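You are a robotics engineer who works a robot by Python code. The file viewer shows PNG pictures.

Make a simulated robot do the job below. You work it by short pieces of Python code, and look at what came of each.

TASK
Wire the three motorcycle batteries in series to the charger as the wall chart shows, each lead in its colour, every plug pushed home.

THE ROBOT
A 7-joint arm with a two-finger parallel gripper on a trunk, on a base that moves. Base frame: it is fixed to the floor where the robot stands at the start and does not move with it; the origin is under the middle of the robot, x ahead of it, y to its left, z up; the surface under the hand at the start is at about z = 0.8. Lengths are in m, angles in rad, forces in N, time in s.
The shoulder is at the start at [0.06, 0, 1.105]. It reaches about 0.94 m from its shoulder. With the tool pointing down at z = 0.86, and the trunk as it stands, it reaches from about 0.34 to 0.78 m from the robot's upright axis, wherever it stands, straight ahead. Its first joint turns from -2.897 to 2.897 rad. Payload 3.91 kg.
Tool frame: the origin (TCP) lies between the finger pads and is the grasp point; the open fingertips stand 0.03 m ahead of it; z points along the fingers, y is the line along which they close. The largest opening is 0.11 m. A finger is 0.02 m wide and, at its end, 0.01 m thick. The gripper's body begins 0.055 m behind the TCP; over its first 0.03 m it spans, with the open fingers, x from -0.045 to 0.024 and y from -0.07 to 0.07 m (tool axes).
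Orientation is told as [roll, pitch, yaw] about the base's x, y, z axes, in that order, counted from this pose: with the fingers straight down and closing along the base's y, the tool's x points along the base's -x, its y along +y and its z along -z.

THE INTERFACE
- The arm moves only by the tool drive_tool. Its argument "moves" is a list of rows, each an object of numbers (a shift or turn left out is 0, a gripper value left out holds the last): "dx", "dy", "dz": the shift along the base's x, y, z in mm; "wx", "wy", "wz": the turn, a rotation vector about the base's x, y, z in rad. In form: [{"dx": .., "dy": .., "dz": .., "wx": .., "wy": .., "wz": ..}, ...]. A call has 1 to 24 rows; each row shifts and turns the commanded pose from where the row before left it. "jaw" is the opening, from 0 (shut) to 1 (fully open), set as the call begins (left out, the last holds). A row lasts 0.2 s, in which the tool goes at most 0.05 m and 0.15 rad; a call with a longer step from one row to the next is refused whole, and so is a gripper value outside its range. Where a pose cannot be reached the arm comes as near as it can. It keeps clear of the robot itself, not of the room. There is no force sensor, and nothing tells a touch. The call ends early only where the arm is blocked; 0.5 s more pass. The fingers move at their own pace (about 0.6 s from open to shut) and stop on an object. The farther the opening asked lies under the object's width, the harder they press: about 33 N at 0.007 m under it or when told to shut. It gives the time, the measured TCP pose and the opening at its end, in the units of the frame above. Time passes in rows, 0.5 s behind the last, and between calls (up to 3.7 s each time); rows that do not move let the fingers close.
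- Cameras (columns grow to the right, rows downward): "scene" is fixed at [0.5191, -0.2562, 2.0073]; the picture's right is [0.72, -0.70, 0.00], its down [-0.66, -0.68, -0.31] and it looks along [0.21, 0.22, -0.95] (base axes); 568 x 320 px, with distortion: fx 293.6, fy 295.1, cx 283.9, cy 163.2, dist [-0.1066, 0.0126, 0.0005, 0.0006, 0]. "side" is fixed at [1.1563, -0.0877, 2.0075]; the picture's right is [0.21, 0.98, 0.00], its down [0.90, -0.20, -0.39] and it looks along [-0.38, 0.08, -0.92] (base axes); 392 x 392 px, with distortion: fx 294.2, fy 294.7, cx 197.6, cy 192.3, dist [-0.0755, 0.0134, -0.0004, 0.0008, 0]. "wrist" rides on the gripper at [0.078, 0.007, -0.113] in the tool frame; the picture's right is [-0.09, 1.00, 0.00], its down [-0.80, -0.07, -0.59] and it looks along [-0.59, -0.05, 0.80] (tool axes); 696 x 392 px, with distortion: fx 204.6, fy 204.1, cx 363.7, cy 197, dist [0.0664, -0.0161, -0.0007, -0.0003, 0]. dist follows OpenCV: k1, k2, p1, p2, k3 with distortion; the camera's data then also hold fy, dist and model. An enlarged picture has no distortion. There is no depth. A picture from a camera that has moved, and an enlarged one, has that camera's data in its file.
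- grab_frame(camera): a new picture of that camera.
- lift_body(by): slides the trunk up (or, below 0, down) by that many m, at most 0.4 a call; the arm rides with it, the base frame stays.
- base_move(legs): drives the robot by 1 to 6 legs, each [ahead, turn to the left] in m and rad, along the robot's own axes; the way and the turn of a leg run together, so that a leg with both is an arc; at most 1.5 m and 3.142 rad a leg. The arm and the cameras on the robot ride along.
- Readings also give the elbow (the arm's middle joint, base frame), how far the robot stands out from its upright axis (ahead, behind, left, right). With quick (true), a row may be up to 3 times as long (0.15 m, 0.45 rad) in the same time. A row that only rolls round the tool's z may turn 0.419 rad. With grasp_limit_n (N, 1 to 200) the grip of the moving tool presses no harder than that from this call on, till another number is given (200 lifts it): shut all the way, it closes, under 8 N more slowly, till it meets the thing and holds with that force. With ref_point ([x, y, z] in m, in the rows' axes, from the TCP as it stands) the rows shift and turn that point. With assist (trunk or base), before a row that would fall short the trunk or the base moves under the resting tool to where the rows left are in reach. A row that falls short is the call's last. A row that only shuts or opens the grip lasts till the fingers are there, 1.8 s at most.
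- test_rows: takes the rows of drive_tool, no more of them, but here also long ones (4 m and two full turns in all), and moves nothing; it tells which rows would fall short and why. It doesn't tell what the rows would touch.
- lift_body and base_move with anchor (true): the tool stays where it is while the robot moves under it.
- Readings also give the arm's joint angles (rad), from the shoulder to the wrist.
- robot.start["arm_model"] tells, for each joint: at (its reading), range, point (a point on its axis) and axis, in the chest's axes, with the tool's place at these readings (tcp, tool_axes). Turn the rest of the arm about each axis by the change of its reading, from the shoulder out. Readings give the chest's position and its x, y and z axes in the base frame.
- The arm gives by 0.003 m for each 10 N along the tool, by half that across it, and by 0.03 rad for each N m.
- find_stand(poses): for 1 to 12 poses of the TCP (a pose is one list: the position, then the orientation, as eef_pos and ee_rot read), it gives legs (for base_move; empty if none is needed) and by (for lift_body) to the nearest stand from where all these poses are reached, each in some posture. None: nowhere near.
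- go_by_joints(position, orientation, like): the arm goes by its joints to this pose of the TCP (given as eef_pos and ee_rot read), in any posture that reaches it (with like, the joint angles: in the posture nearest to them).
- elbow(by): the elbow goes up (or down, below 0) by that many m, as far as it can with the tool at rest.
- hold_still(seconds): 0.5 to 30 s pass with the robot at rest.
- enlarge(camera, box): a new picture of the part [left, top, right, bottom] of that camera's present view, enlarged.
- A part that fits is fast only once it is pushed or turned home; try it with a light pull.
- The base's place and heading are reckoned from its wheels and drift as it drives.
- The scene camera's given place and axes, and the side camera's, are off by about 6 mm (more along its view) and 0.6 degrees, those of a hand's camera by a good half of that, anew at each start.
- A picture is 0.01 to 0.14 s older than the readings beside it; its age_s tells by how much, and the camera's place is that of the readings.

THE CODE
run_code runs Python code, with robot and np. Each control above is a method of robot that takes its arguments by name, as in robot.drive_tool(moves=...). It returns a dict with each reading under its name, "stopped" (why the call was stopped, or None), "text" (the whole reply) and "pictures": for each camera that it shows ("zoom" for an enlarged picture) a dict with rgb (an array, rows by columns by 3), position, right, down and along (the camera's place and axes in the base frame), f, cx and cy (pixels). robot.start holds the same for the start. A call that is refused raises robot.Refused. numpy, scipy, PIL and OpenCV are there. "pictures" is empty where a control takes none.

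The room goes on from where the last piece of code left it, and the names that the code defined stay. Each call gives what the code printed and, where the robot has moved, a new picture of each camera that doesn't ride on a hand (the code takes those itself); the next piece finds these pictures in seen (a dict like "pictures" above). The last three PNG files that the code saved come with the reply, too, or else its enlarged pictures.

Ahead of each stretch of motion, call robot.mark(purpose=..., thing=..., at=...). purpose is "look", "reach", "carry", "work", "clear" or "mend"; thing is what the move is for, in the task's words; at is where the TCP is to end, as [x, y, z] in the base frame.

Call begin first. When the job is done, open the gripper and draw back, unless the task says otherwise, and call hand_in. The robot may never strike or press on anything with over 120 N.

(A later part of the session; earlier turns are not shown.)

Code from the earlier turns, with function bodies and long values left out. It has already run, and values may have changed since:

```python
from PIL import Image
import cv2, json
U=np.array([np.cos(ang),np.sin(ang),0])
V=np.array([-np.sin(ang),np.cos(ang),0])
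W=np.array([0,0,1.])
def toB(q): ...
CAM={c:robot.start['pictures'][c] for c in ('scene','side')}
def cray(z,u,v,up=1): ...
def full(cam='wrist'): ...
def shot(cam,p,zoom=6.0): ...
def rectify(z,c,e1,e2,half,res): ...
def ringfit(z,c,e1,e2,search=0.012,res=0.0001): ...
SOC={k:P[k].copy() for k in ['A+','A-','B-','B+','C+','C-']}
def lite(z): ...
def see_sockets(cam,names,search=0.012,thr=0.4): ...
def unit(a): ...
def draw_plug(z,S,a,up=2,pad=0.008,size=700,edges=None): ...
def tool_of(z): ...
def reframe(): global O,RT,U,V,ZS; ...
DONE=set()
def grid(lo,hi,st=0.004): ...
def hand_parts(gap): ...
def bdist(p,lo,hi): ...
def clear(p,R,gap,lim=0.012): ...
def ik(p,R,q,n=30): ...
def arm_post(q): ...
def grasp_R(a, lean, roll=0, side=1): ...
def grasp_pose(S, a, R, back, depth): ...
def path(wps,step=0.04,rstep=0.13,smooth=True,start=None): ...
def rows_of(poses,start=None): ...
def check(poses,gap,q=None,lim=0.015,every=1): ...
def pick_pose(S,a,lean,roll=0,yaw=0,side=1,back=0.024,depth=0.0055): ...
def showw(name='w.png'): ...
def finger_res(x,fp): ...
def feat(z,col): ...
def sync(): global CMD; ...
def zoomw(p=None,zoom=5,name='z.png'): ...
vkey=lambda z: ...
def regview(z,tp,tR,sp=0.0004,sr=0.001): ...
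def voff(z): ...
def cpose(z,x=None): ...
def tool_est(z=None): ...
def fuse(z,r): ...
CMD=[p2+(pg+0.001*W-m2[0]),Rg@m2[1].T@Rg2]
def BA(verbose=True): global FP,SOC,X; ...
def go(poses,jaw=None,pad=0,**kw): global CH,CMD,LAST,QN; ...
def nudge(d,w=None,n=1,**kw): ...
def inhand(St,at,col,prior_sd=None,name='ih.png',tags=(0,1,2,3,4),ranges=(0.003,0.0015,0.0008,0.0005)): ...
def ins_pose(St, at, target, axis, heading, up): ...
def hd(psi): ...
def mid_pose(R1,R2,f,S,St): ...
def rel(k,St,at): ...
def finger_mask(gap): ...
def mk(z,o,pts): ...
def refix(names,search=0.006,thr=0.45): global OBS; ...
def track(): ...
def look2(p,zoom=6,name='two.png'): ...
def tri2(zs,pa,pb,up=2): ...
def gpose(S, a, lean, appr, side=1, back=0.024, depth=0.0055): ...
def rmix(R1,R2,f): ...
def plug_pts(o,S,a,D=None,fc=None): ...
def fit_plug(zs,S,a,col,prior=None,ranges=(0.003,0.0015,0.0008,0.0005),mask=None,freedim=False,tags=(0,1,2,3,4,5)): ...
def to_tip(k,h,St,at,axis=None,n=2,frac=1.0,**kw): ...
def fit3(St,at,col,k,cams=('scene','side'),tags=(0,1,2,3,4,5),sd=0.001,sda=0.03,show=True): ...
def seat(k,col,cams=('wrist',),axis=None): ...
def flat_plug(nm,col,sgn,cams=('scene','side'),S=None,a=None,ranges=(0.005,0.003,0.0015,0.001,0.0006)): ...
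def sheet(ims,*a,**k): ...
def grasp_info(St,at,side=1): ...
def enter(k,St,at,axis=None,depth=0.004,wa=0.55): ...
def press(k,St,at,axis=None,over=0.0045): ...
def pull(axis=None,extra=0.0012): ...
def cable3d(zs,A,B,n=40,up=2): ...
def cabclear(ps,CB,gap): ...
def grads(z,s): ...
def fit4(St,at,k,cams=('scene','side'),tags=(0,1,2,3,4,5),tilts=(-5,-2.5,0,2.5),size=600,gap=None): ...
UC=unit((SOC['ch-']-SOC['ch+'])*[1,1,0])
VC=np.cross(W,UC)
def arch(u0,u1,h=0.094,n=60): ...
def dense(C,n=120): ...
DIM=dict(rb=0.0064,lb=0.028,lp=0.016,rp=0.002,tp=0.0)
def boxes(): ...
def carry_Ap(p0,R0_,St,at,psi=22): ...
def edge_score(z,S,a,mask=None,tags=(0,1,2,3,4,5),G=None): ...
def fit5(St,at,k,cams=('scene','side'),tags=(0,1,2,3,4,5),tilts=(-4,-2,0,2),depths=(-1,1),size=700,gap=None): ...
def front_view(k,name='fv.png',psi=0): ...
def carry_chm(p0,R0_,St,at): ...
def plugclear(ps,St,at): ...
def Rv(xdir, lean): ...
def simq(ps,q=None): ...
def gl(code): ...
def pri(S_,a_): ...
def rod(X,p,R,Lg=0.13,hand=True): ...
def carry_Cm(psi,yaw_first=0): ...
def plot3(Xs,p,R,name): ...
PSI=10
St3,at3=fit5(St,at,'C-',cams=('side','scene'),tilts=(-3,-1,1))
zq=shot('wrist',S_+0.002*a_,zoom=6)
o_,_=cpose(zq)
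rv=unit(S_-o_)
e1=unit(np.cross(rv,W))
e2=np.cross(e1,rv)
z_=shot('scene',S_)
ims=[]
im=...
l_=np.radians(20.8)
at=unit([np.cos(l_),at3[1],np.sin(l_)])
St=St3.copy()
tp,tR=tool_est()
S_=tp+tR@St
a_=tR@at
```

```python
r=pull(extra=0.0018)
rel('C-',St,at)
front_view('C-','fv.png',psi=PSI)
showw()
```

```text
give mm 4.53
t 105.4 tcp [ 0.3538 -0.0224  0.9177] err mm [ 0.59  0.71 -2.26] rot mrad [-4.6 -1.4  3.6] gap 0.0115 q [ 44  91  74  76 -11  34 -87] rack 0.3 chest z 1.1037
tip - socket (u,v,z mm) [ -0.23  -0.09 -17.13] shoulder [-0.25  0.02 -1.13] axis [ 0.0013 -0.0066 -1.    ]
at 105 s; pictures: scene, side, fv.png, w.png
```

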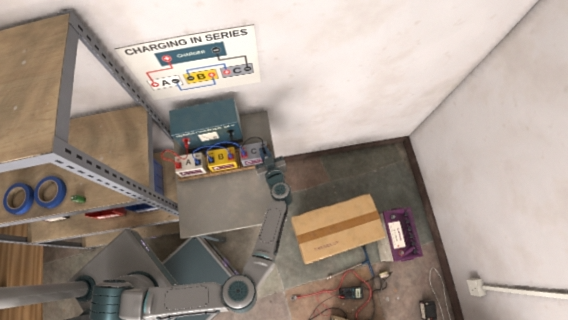

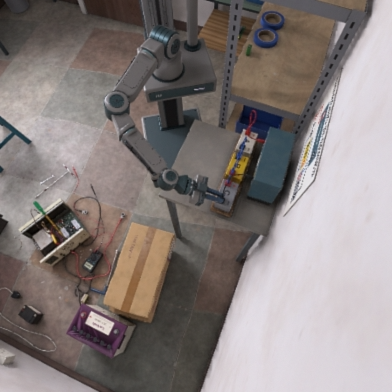

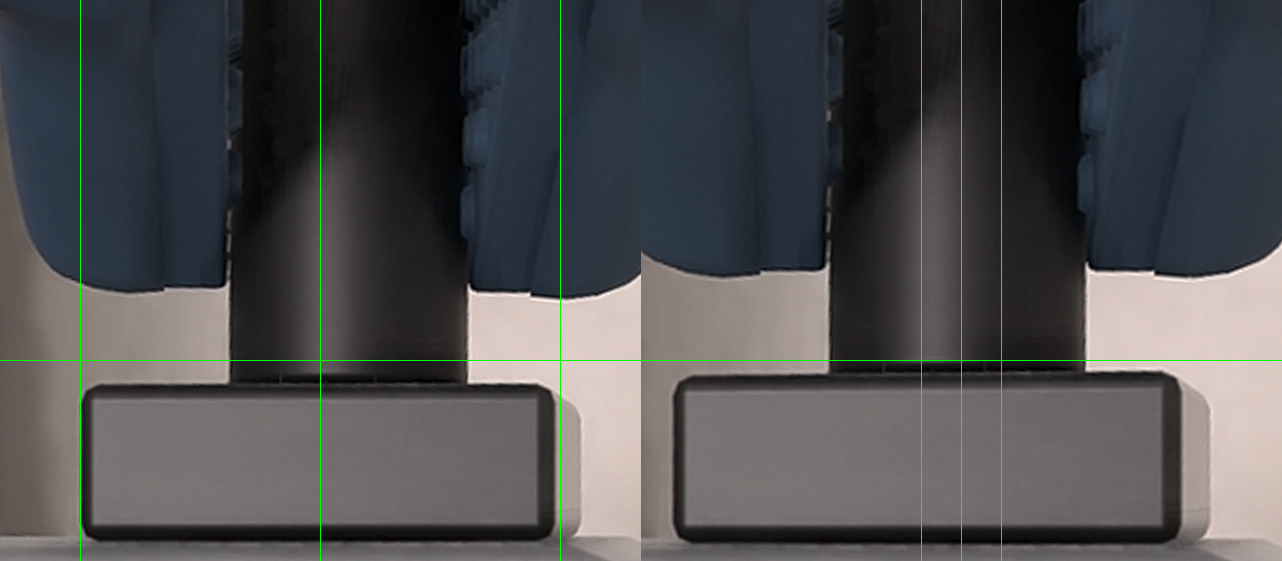

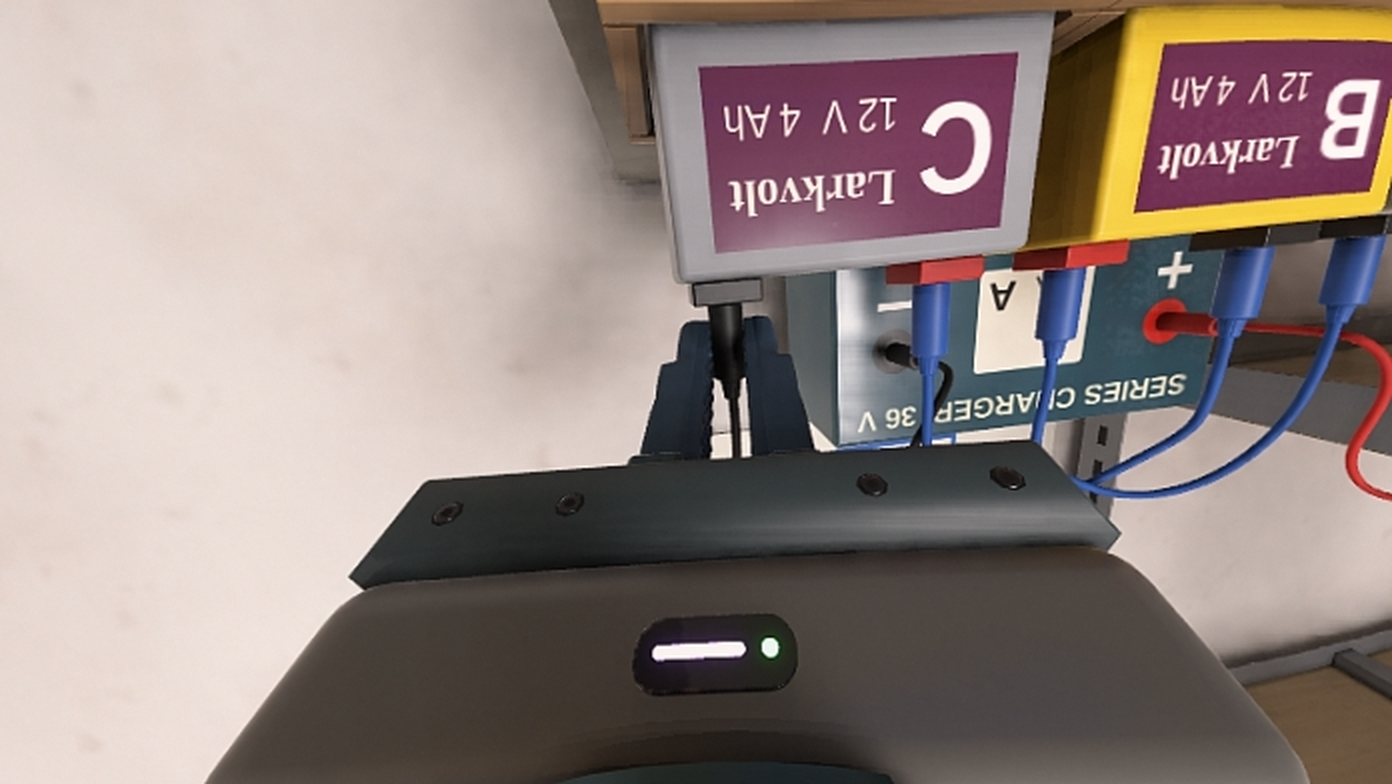

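```python
DONE.add('C-')
c0=CMD[0]-0.0014*W; Rr=CMD[1]
pe=toB([0.355,-0.165,0.985])
ps=path([(c0-0.035*hd(PSI)+0.008*W,Rr),(pe,Rr)],step=0.04,start=(c0,Rr))
check(ps,0.04,lim=0.012); print(robot.test_rows(moves=rows_of(ps))['text'][:200])
robot.mark(purpose='clear',thing='black plug in battery C minus',at=[float(x) for x in pe])
r=go([(c0,Rr)],jaw=0.3)
if not r['stopped'] and r['finger_gap']>0.025:
    r=go(ps,jaw=0.6)
showw()
zs=look2(toB([0.17,0.04,0.93]),3.2)
```

```text
0 [ 0.358 -0.044  0.923] [ 47  91  74  78 -11  35 -88] rack 0.3 {}
1 [ 0.359 -0.082  0.935] [ 52  89  74  82 -11  36 -88] rack 0.3 {}
2 [ 0.359 -0.118  0.952] [ 57  87  75  85 -11  38 -88] rack 0.3 {}
3 [ 0.357 -0.151  0.974] [ 62  85  76  89 -10  40 -87] rack 0.3 {}
4 [ 0.355 -0.165  0.985] [ 64  84  76  90 -10  40 -87] rack 0.3 {}
every row is in reach
t 106.2 tcp [ 0.3541 -0.0218  0.9182] err mm [ 0.89  1.36 -0.29] rot mrad [ 3.7 -3.1  2.5] gap 0.0327 q [ 44  91  74  76 -11  34 -88] rack 0.3 chest z 1.104
t 107.7 tcp [ 0.3544 -0.1648  0.9868] err mm [-0.57  0.19  1.8 ] rot mrad [ 2.3 -3.9  1.6] gap 0.0657 q [ 64  84  76  90 -10  40 -87] rack 0.3 chest z 1.1039
at 108 s; pictures: scene, side, w.png, a.png, b.png
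```

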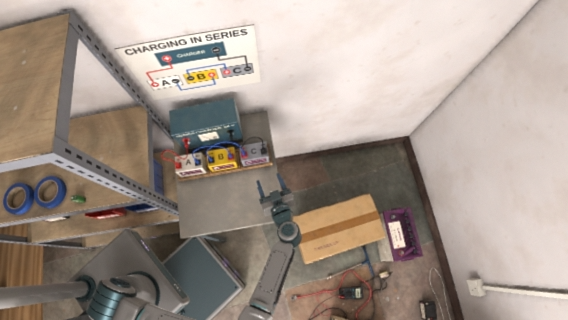

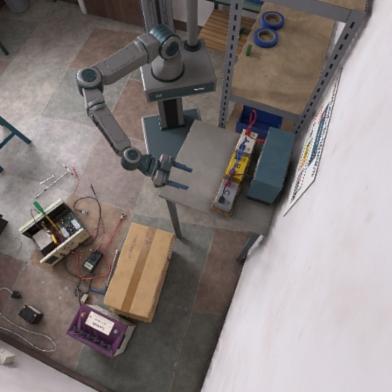

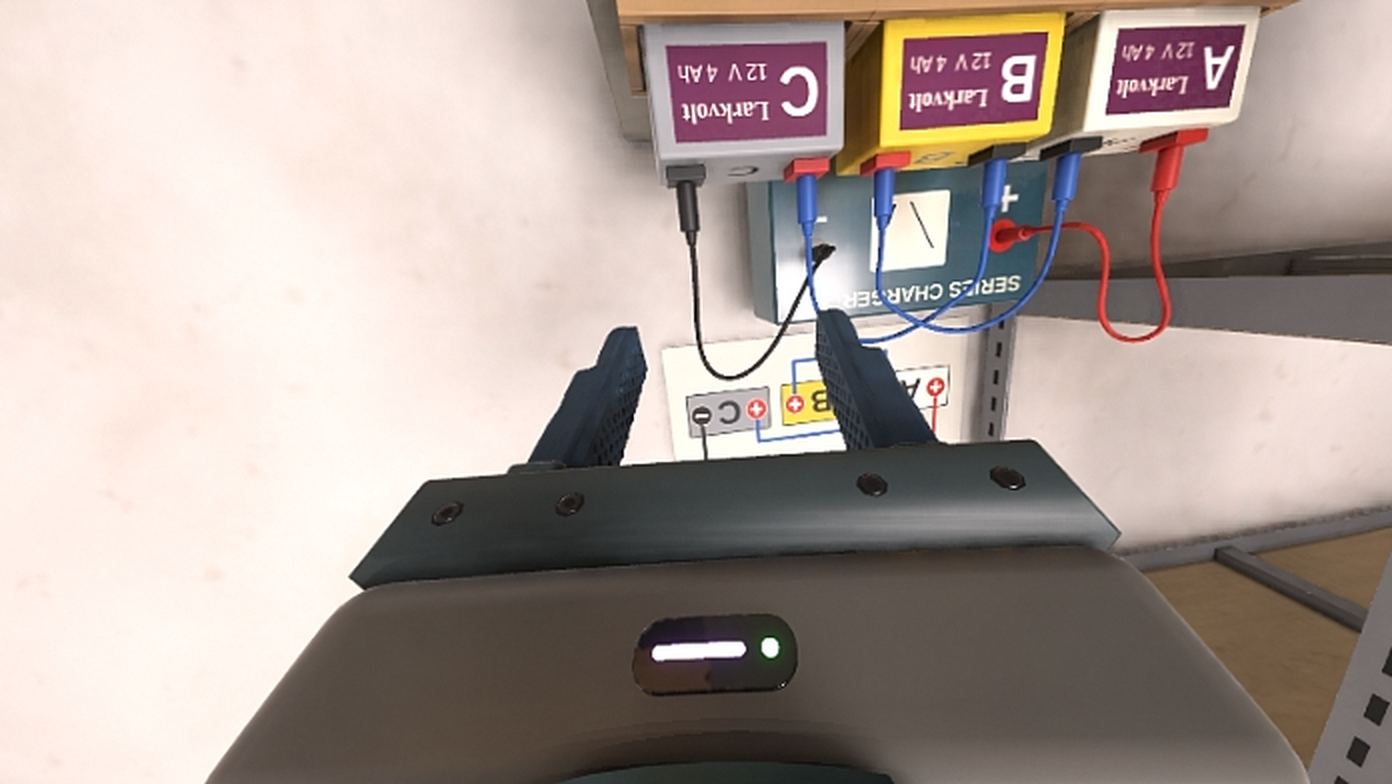

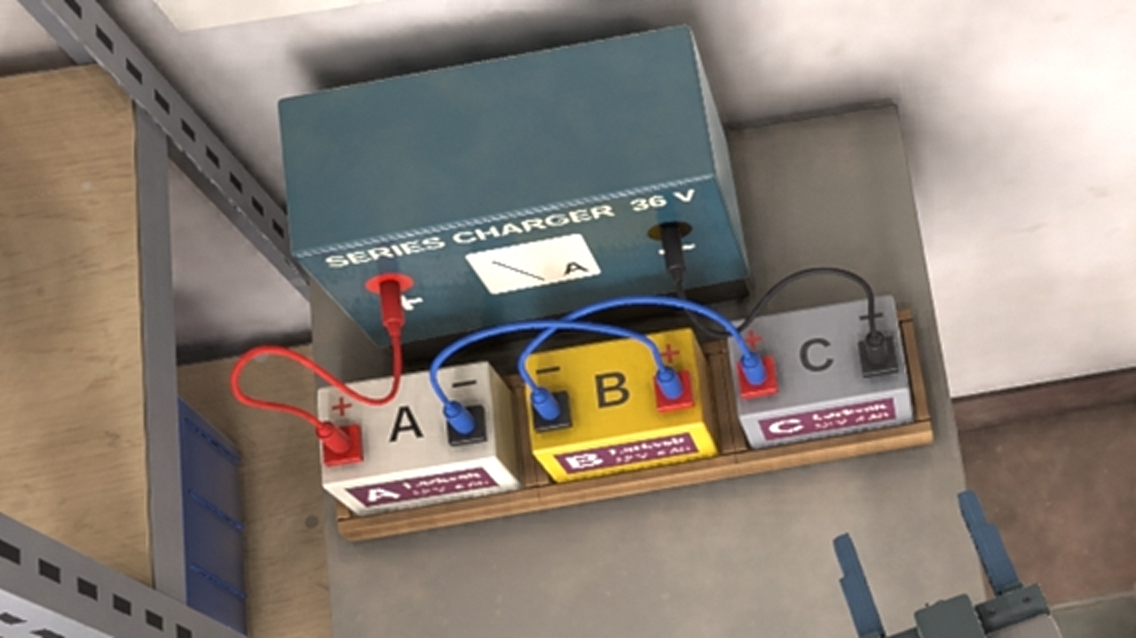

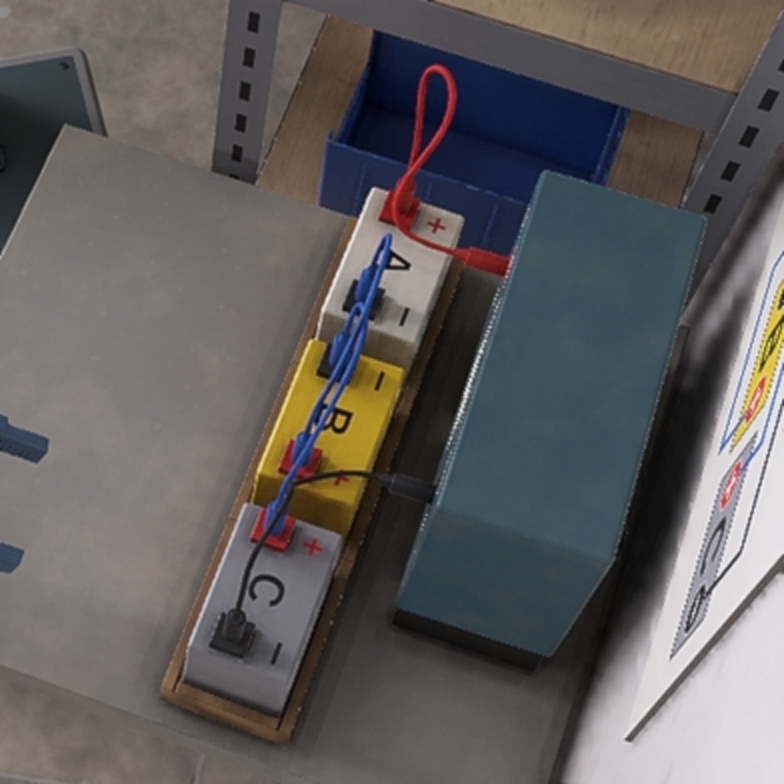

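```python
ims=[]
for k in ['A+','A-','B-','B+','C+','C-']:
    z_=shot('wrist',SOC[k]+0.012*W,zoom=6); o_,_=cpose(z_); rv=unit(SOC[k]-o_); e1=unit(np.cross(rv,W))
    im=rectify(z_,SOC[k]+0.014*W,e1,W,(0.018,0.028),0.00013).copy(); cv2.putText(im,k,(4,24),0,0.8,(0,255,0),2); ims.append(im)
for k in ['ch+','ch-']:
    z_=shot('scene',SOC[k],zoom=6)
    im=rectify(z_,SOC[k]-0.014*VC,UC,VC,(0.018,0.028),0.00013).copy(); cv2.putText(im,k,(4,24),0,0.8,(0,255,0),2); ims.append(im)
sheet(ims,'z.png',4)
for k,c in (('A+','red'),('A-','blue'),('B-','blue'),('B+','blue'),('C+','blue'),('C-','black')): seat(k,c,cams=('wrist',))
for k,c in (('ch+','red'),('ch-','black')): seat(k,c,cams=('scene','side'),axis=VC)
zc=robot.enlarge(camera='scene',box=[105,15,275,111])['pictures']['zoom']; Image.fromarray(zc['rgb']).resize((1136,640),Image.LANCZOS).save('a.png')
s0=robot.start['pictures']['scene']['rgb']; s1=robot.grab_frame(camera='scene')['pictures']['scene']['rgb']
Image.fromarray(np.hstack([s0,s1])).resize((1704,480),Image.LANCZOS).save('b.png')
```

```text
A+ shoulder [ 0.66  0.8  -1.09] {'sd': array([0.1 , 0.28, 0.06, 0.05, 0.05]), 'D': '', 'rms': 0.56}
A- shoulder [ 0.17  0.13 -1.04] {'sd': array([0.07, 0.29, 0.05, 0.05, 0.05]), 'D': '', 'rms': 0.41}
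B- shoulder [-0.26  0.17 -1.37] {'sd': array([0.05, 0.29, 0.05, 0.05, 0.05]), 'D': '', 'rms': 0.76}
B+ shoulder [-0.07  0.19 -1.13] {'sd': array([0.05, 0.29, 0.05, 0.05, 0.06]), 'D': '', 'rms': 0.68}
C+ shoulder [-0.47  0.16 -1.14] {'sd': array([0.08, 0.28, 0.05, 0.05, 0.06]), 'D': '', 'rms': 0.95}
C- shoulder [-0.1   0.16 -1.02] {'sd': array([0.15, 0.25, 0.05, 0.04, 0.06]), 'D': '', 'rms': 0.37}
ch+ shoulder [-0.08 -0.47  0.33] {'sd': array([0.1 , 0.12, 0.19, 0.06, 0.06]), 'D': '', 'rms': 0.41}
ch- shoulder [ 0.17  1.22 -0.38] {'sd': array([0.09, 0.11, 0.22, 0.06, 0.06]), 'D': '', 'rms': 0.44}
at 108 s; pictures: z.png, a.png, b.png
```

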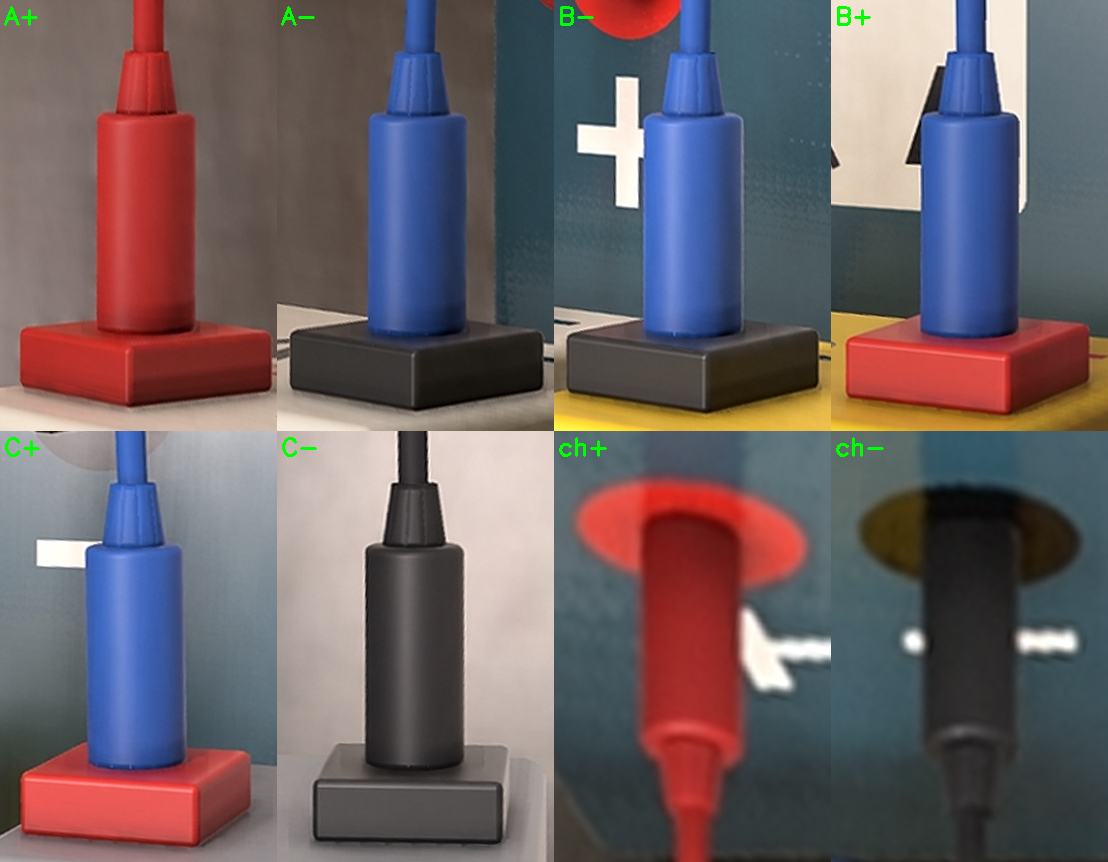

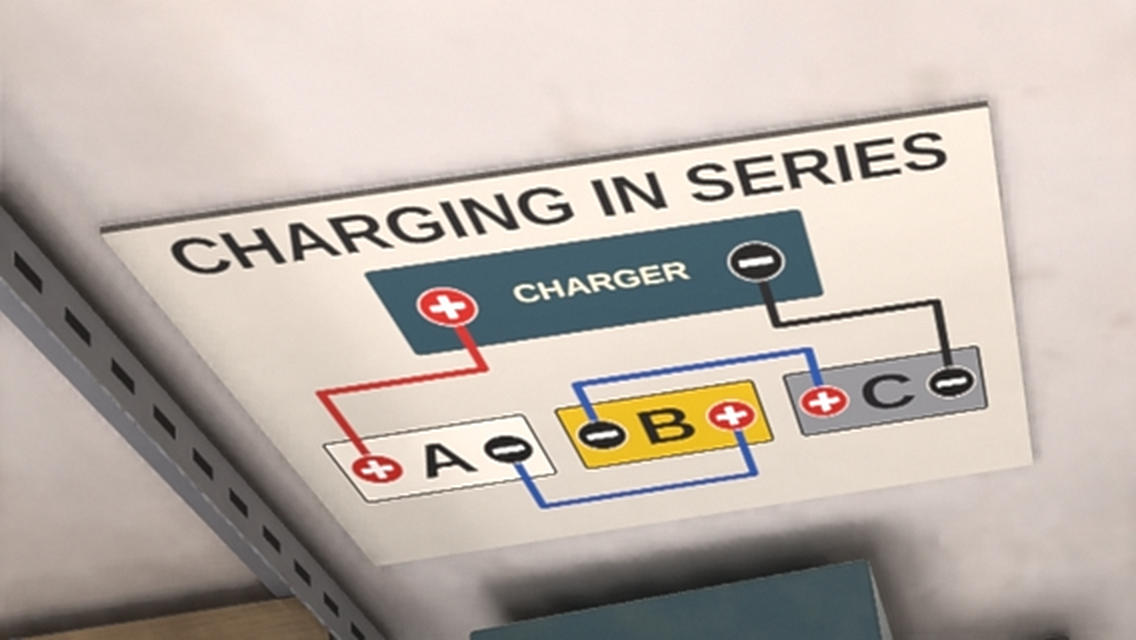

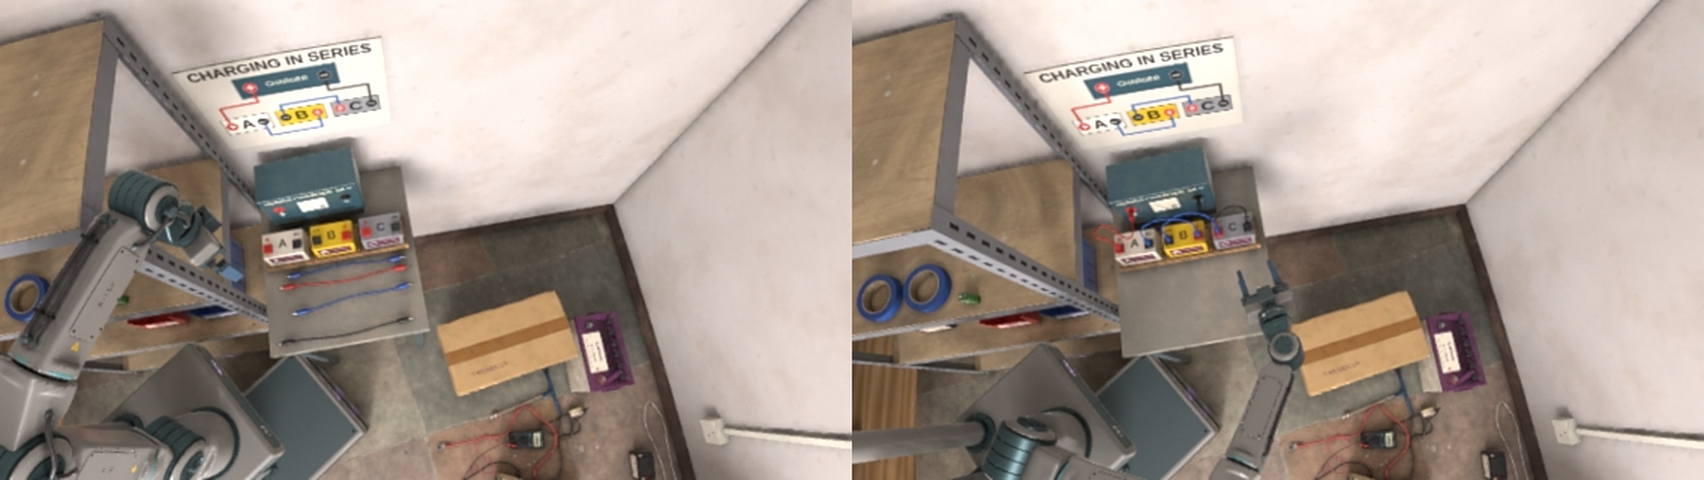

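Request:
hand_in()

```text
Handed in.
```

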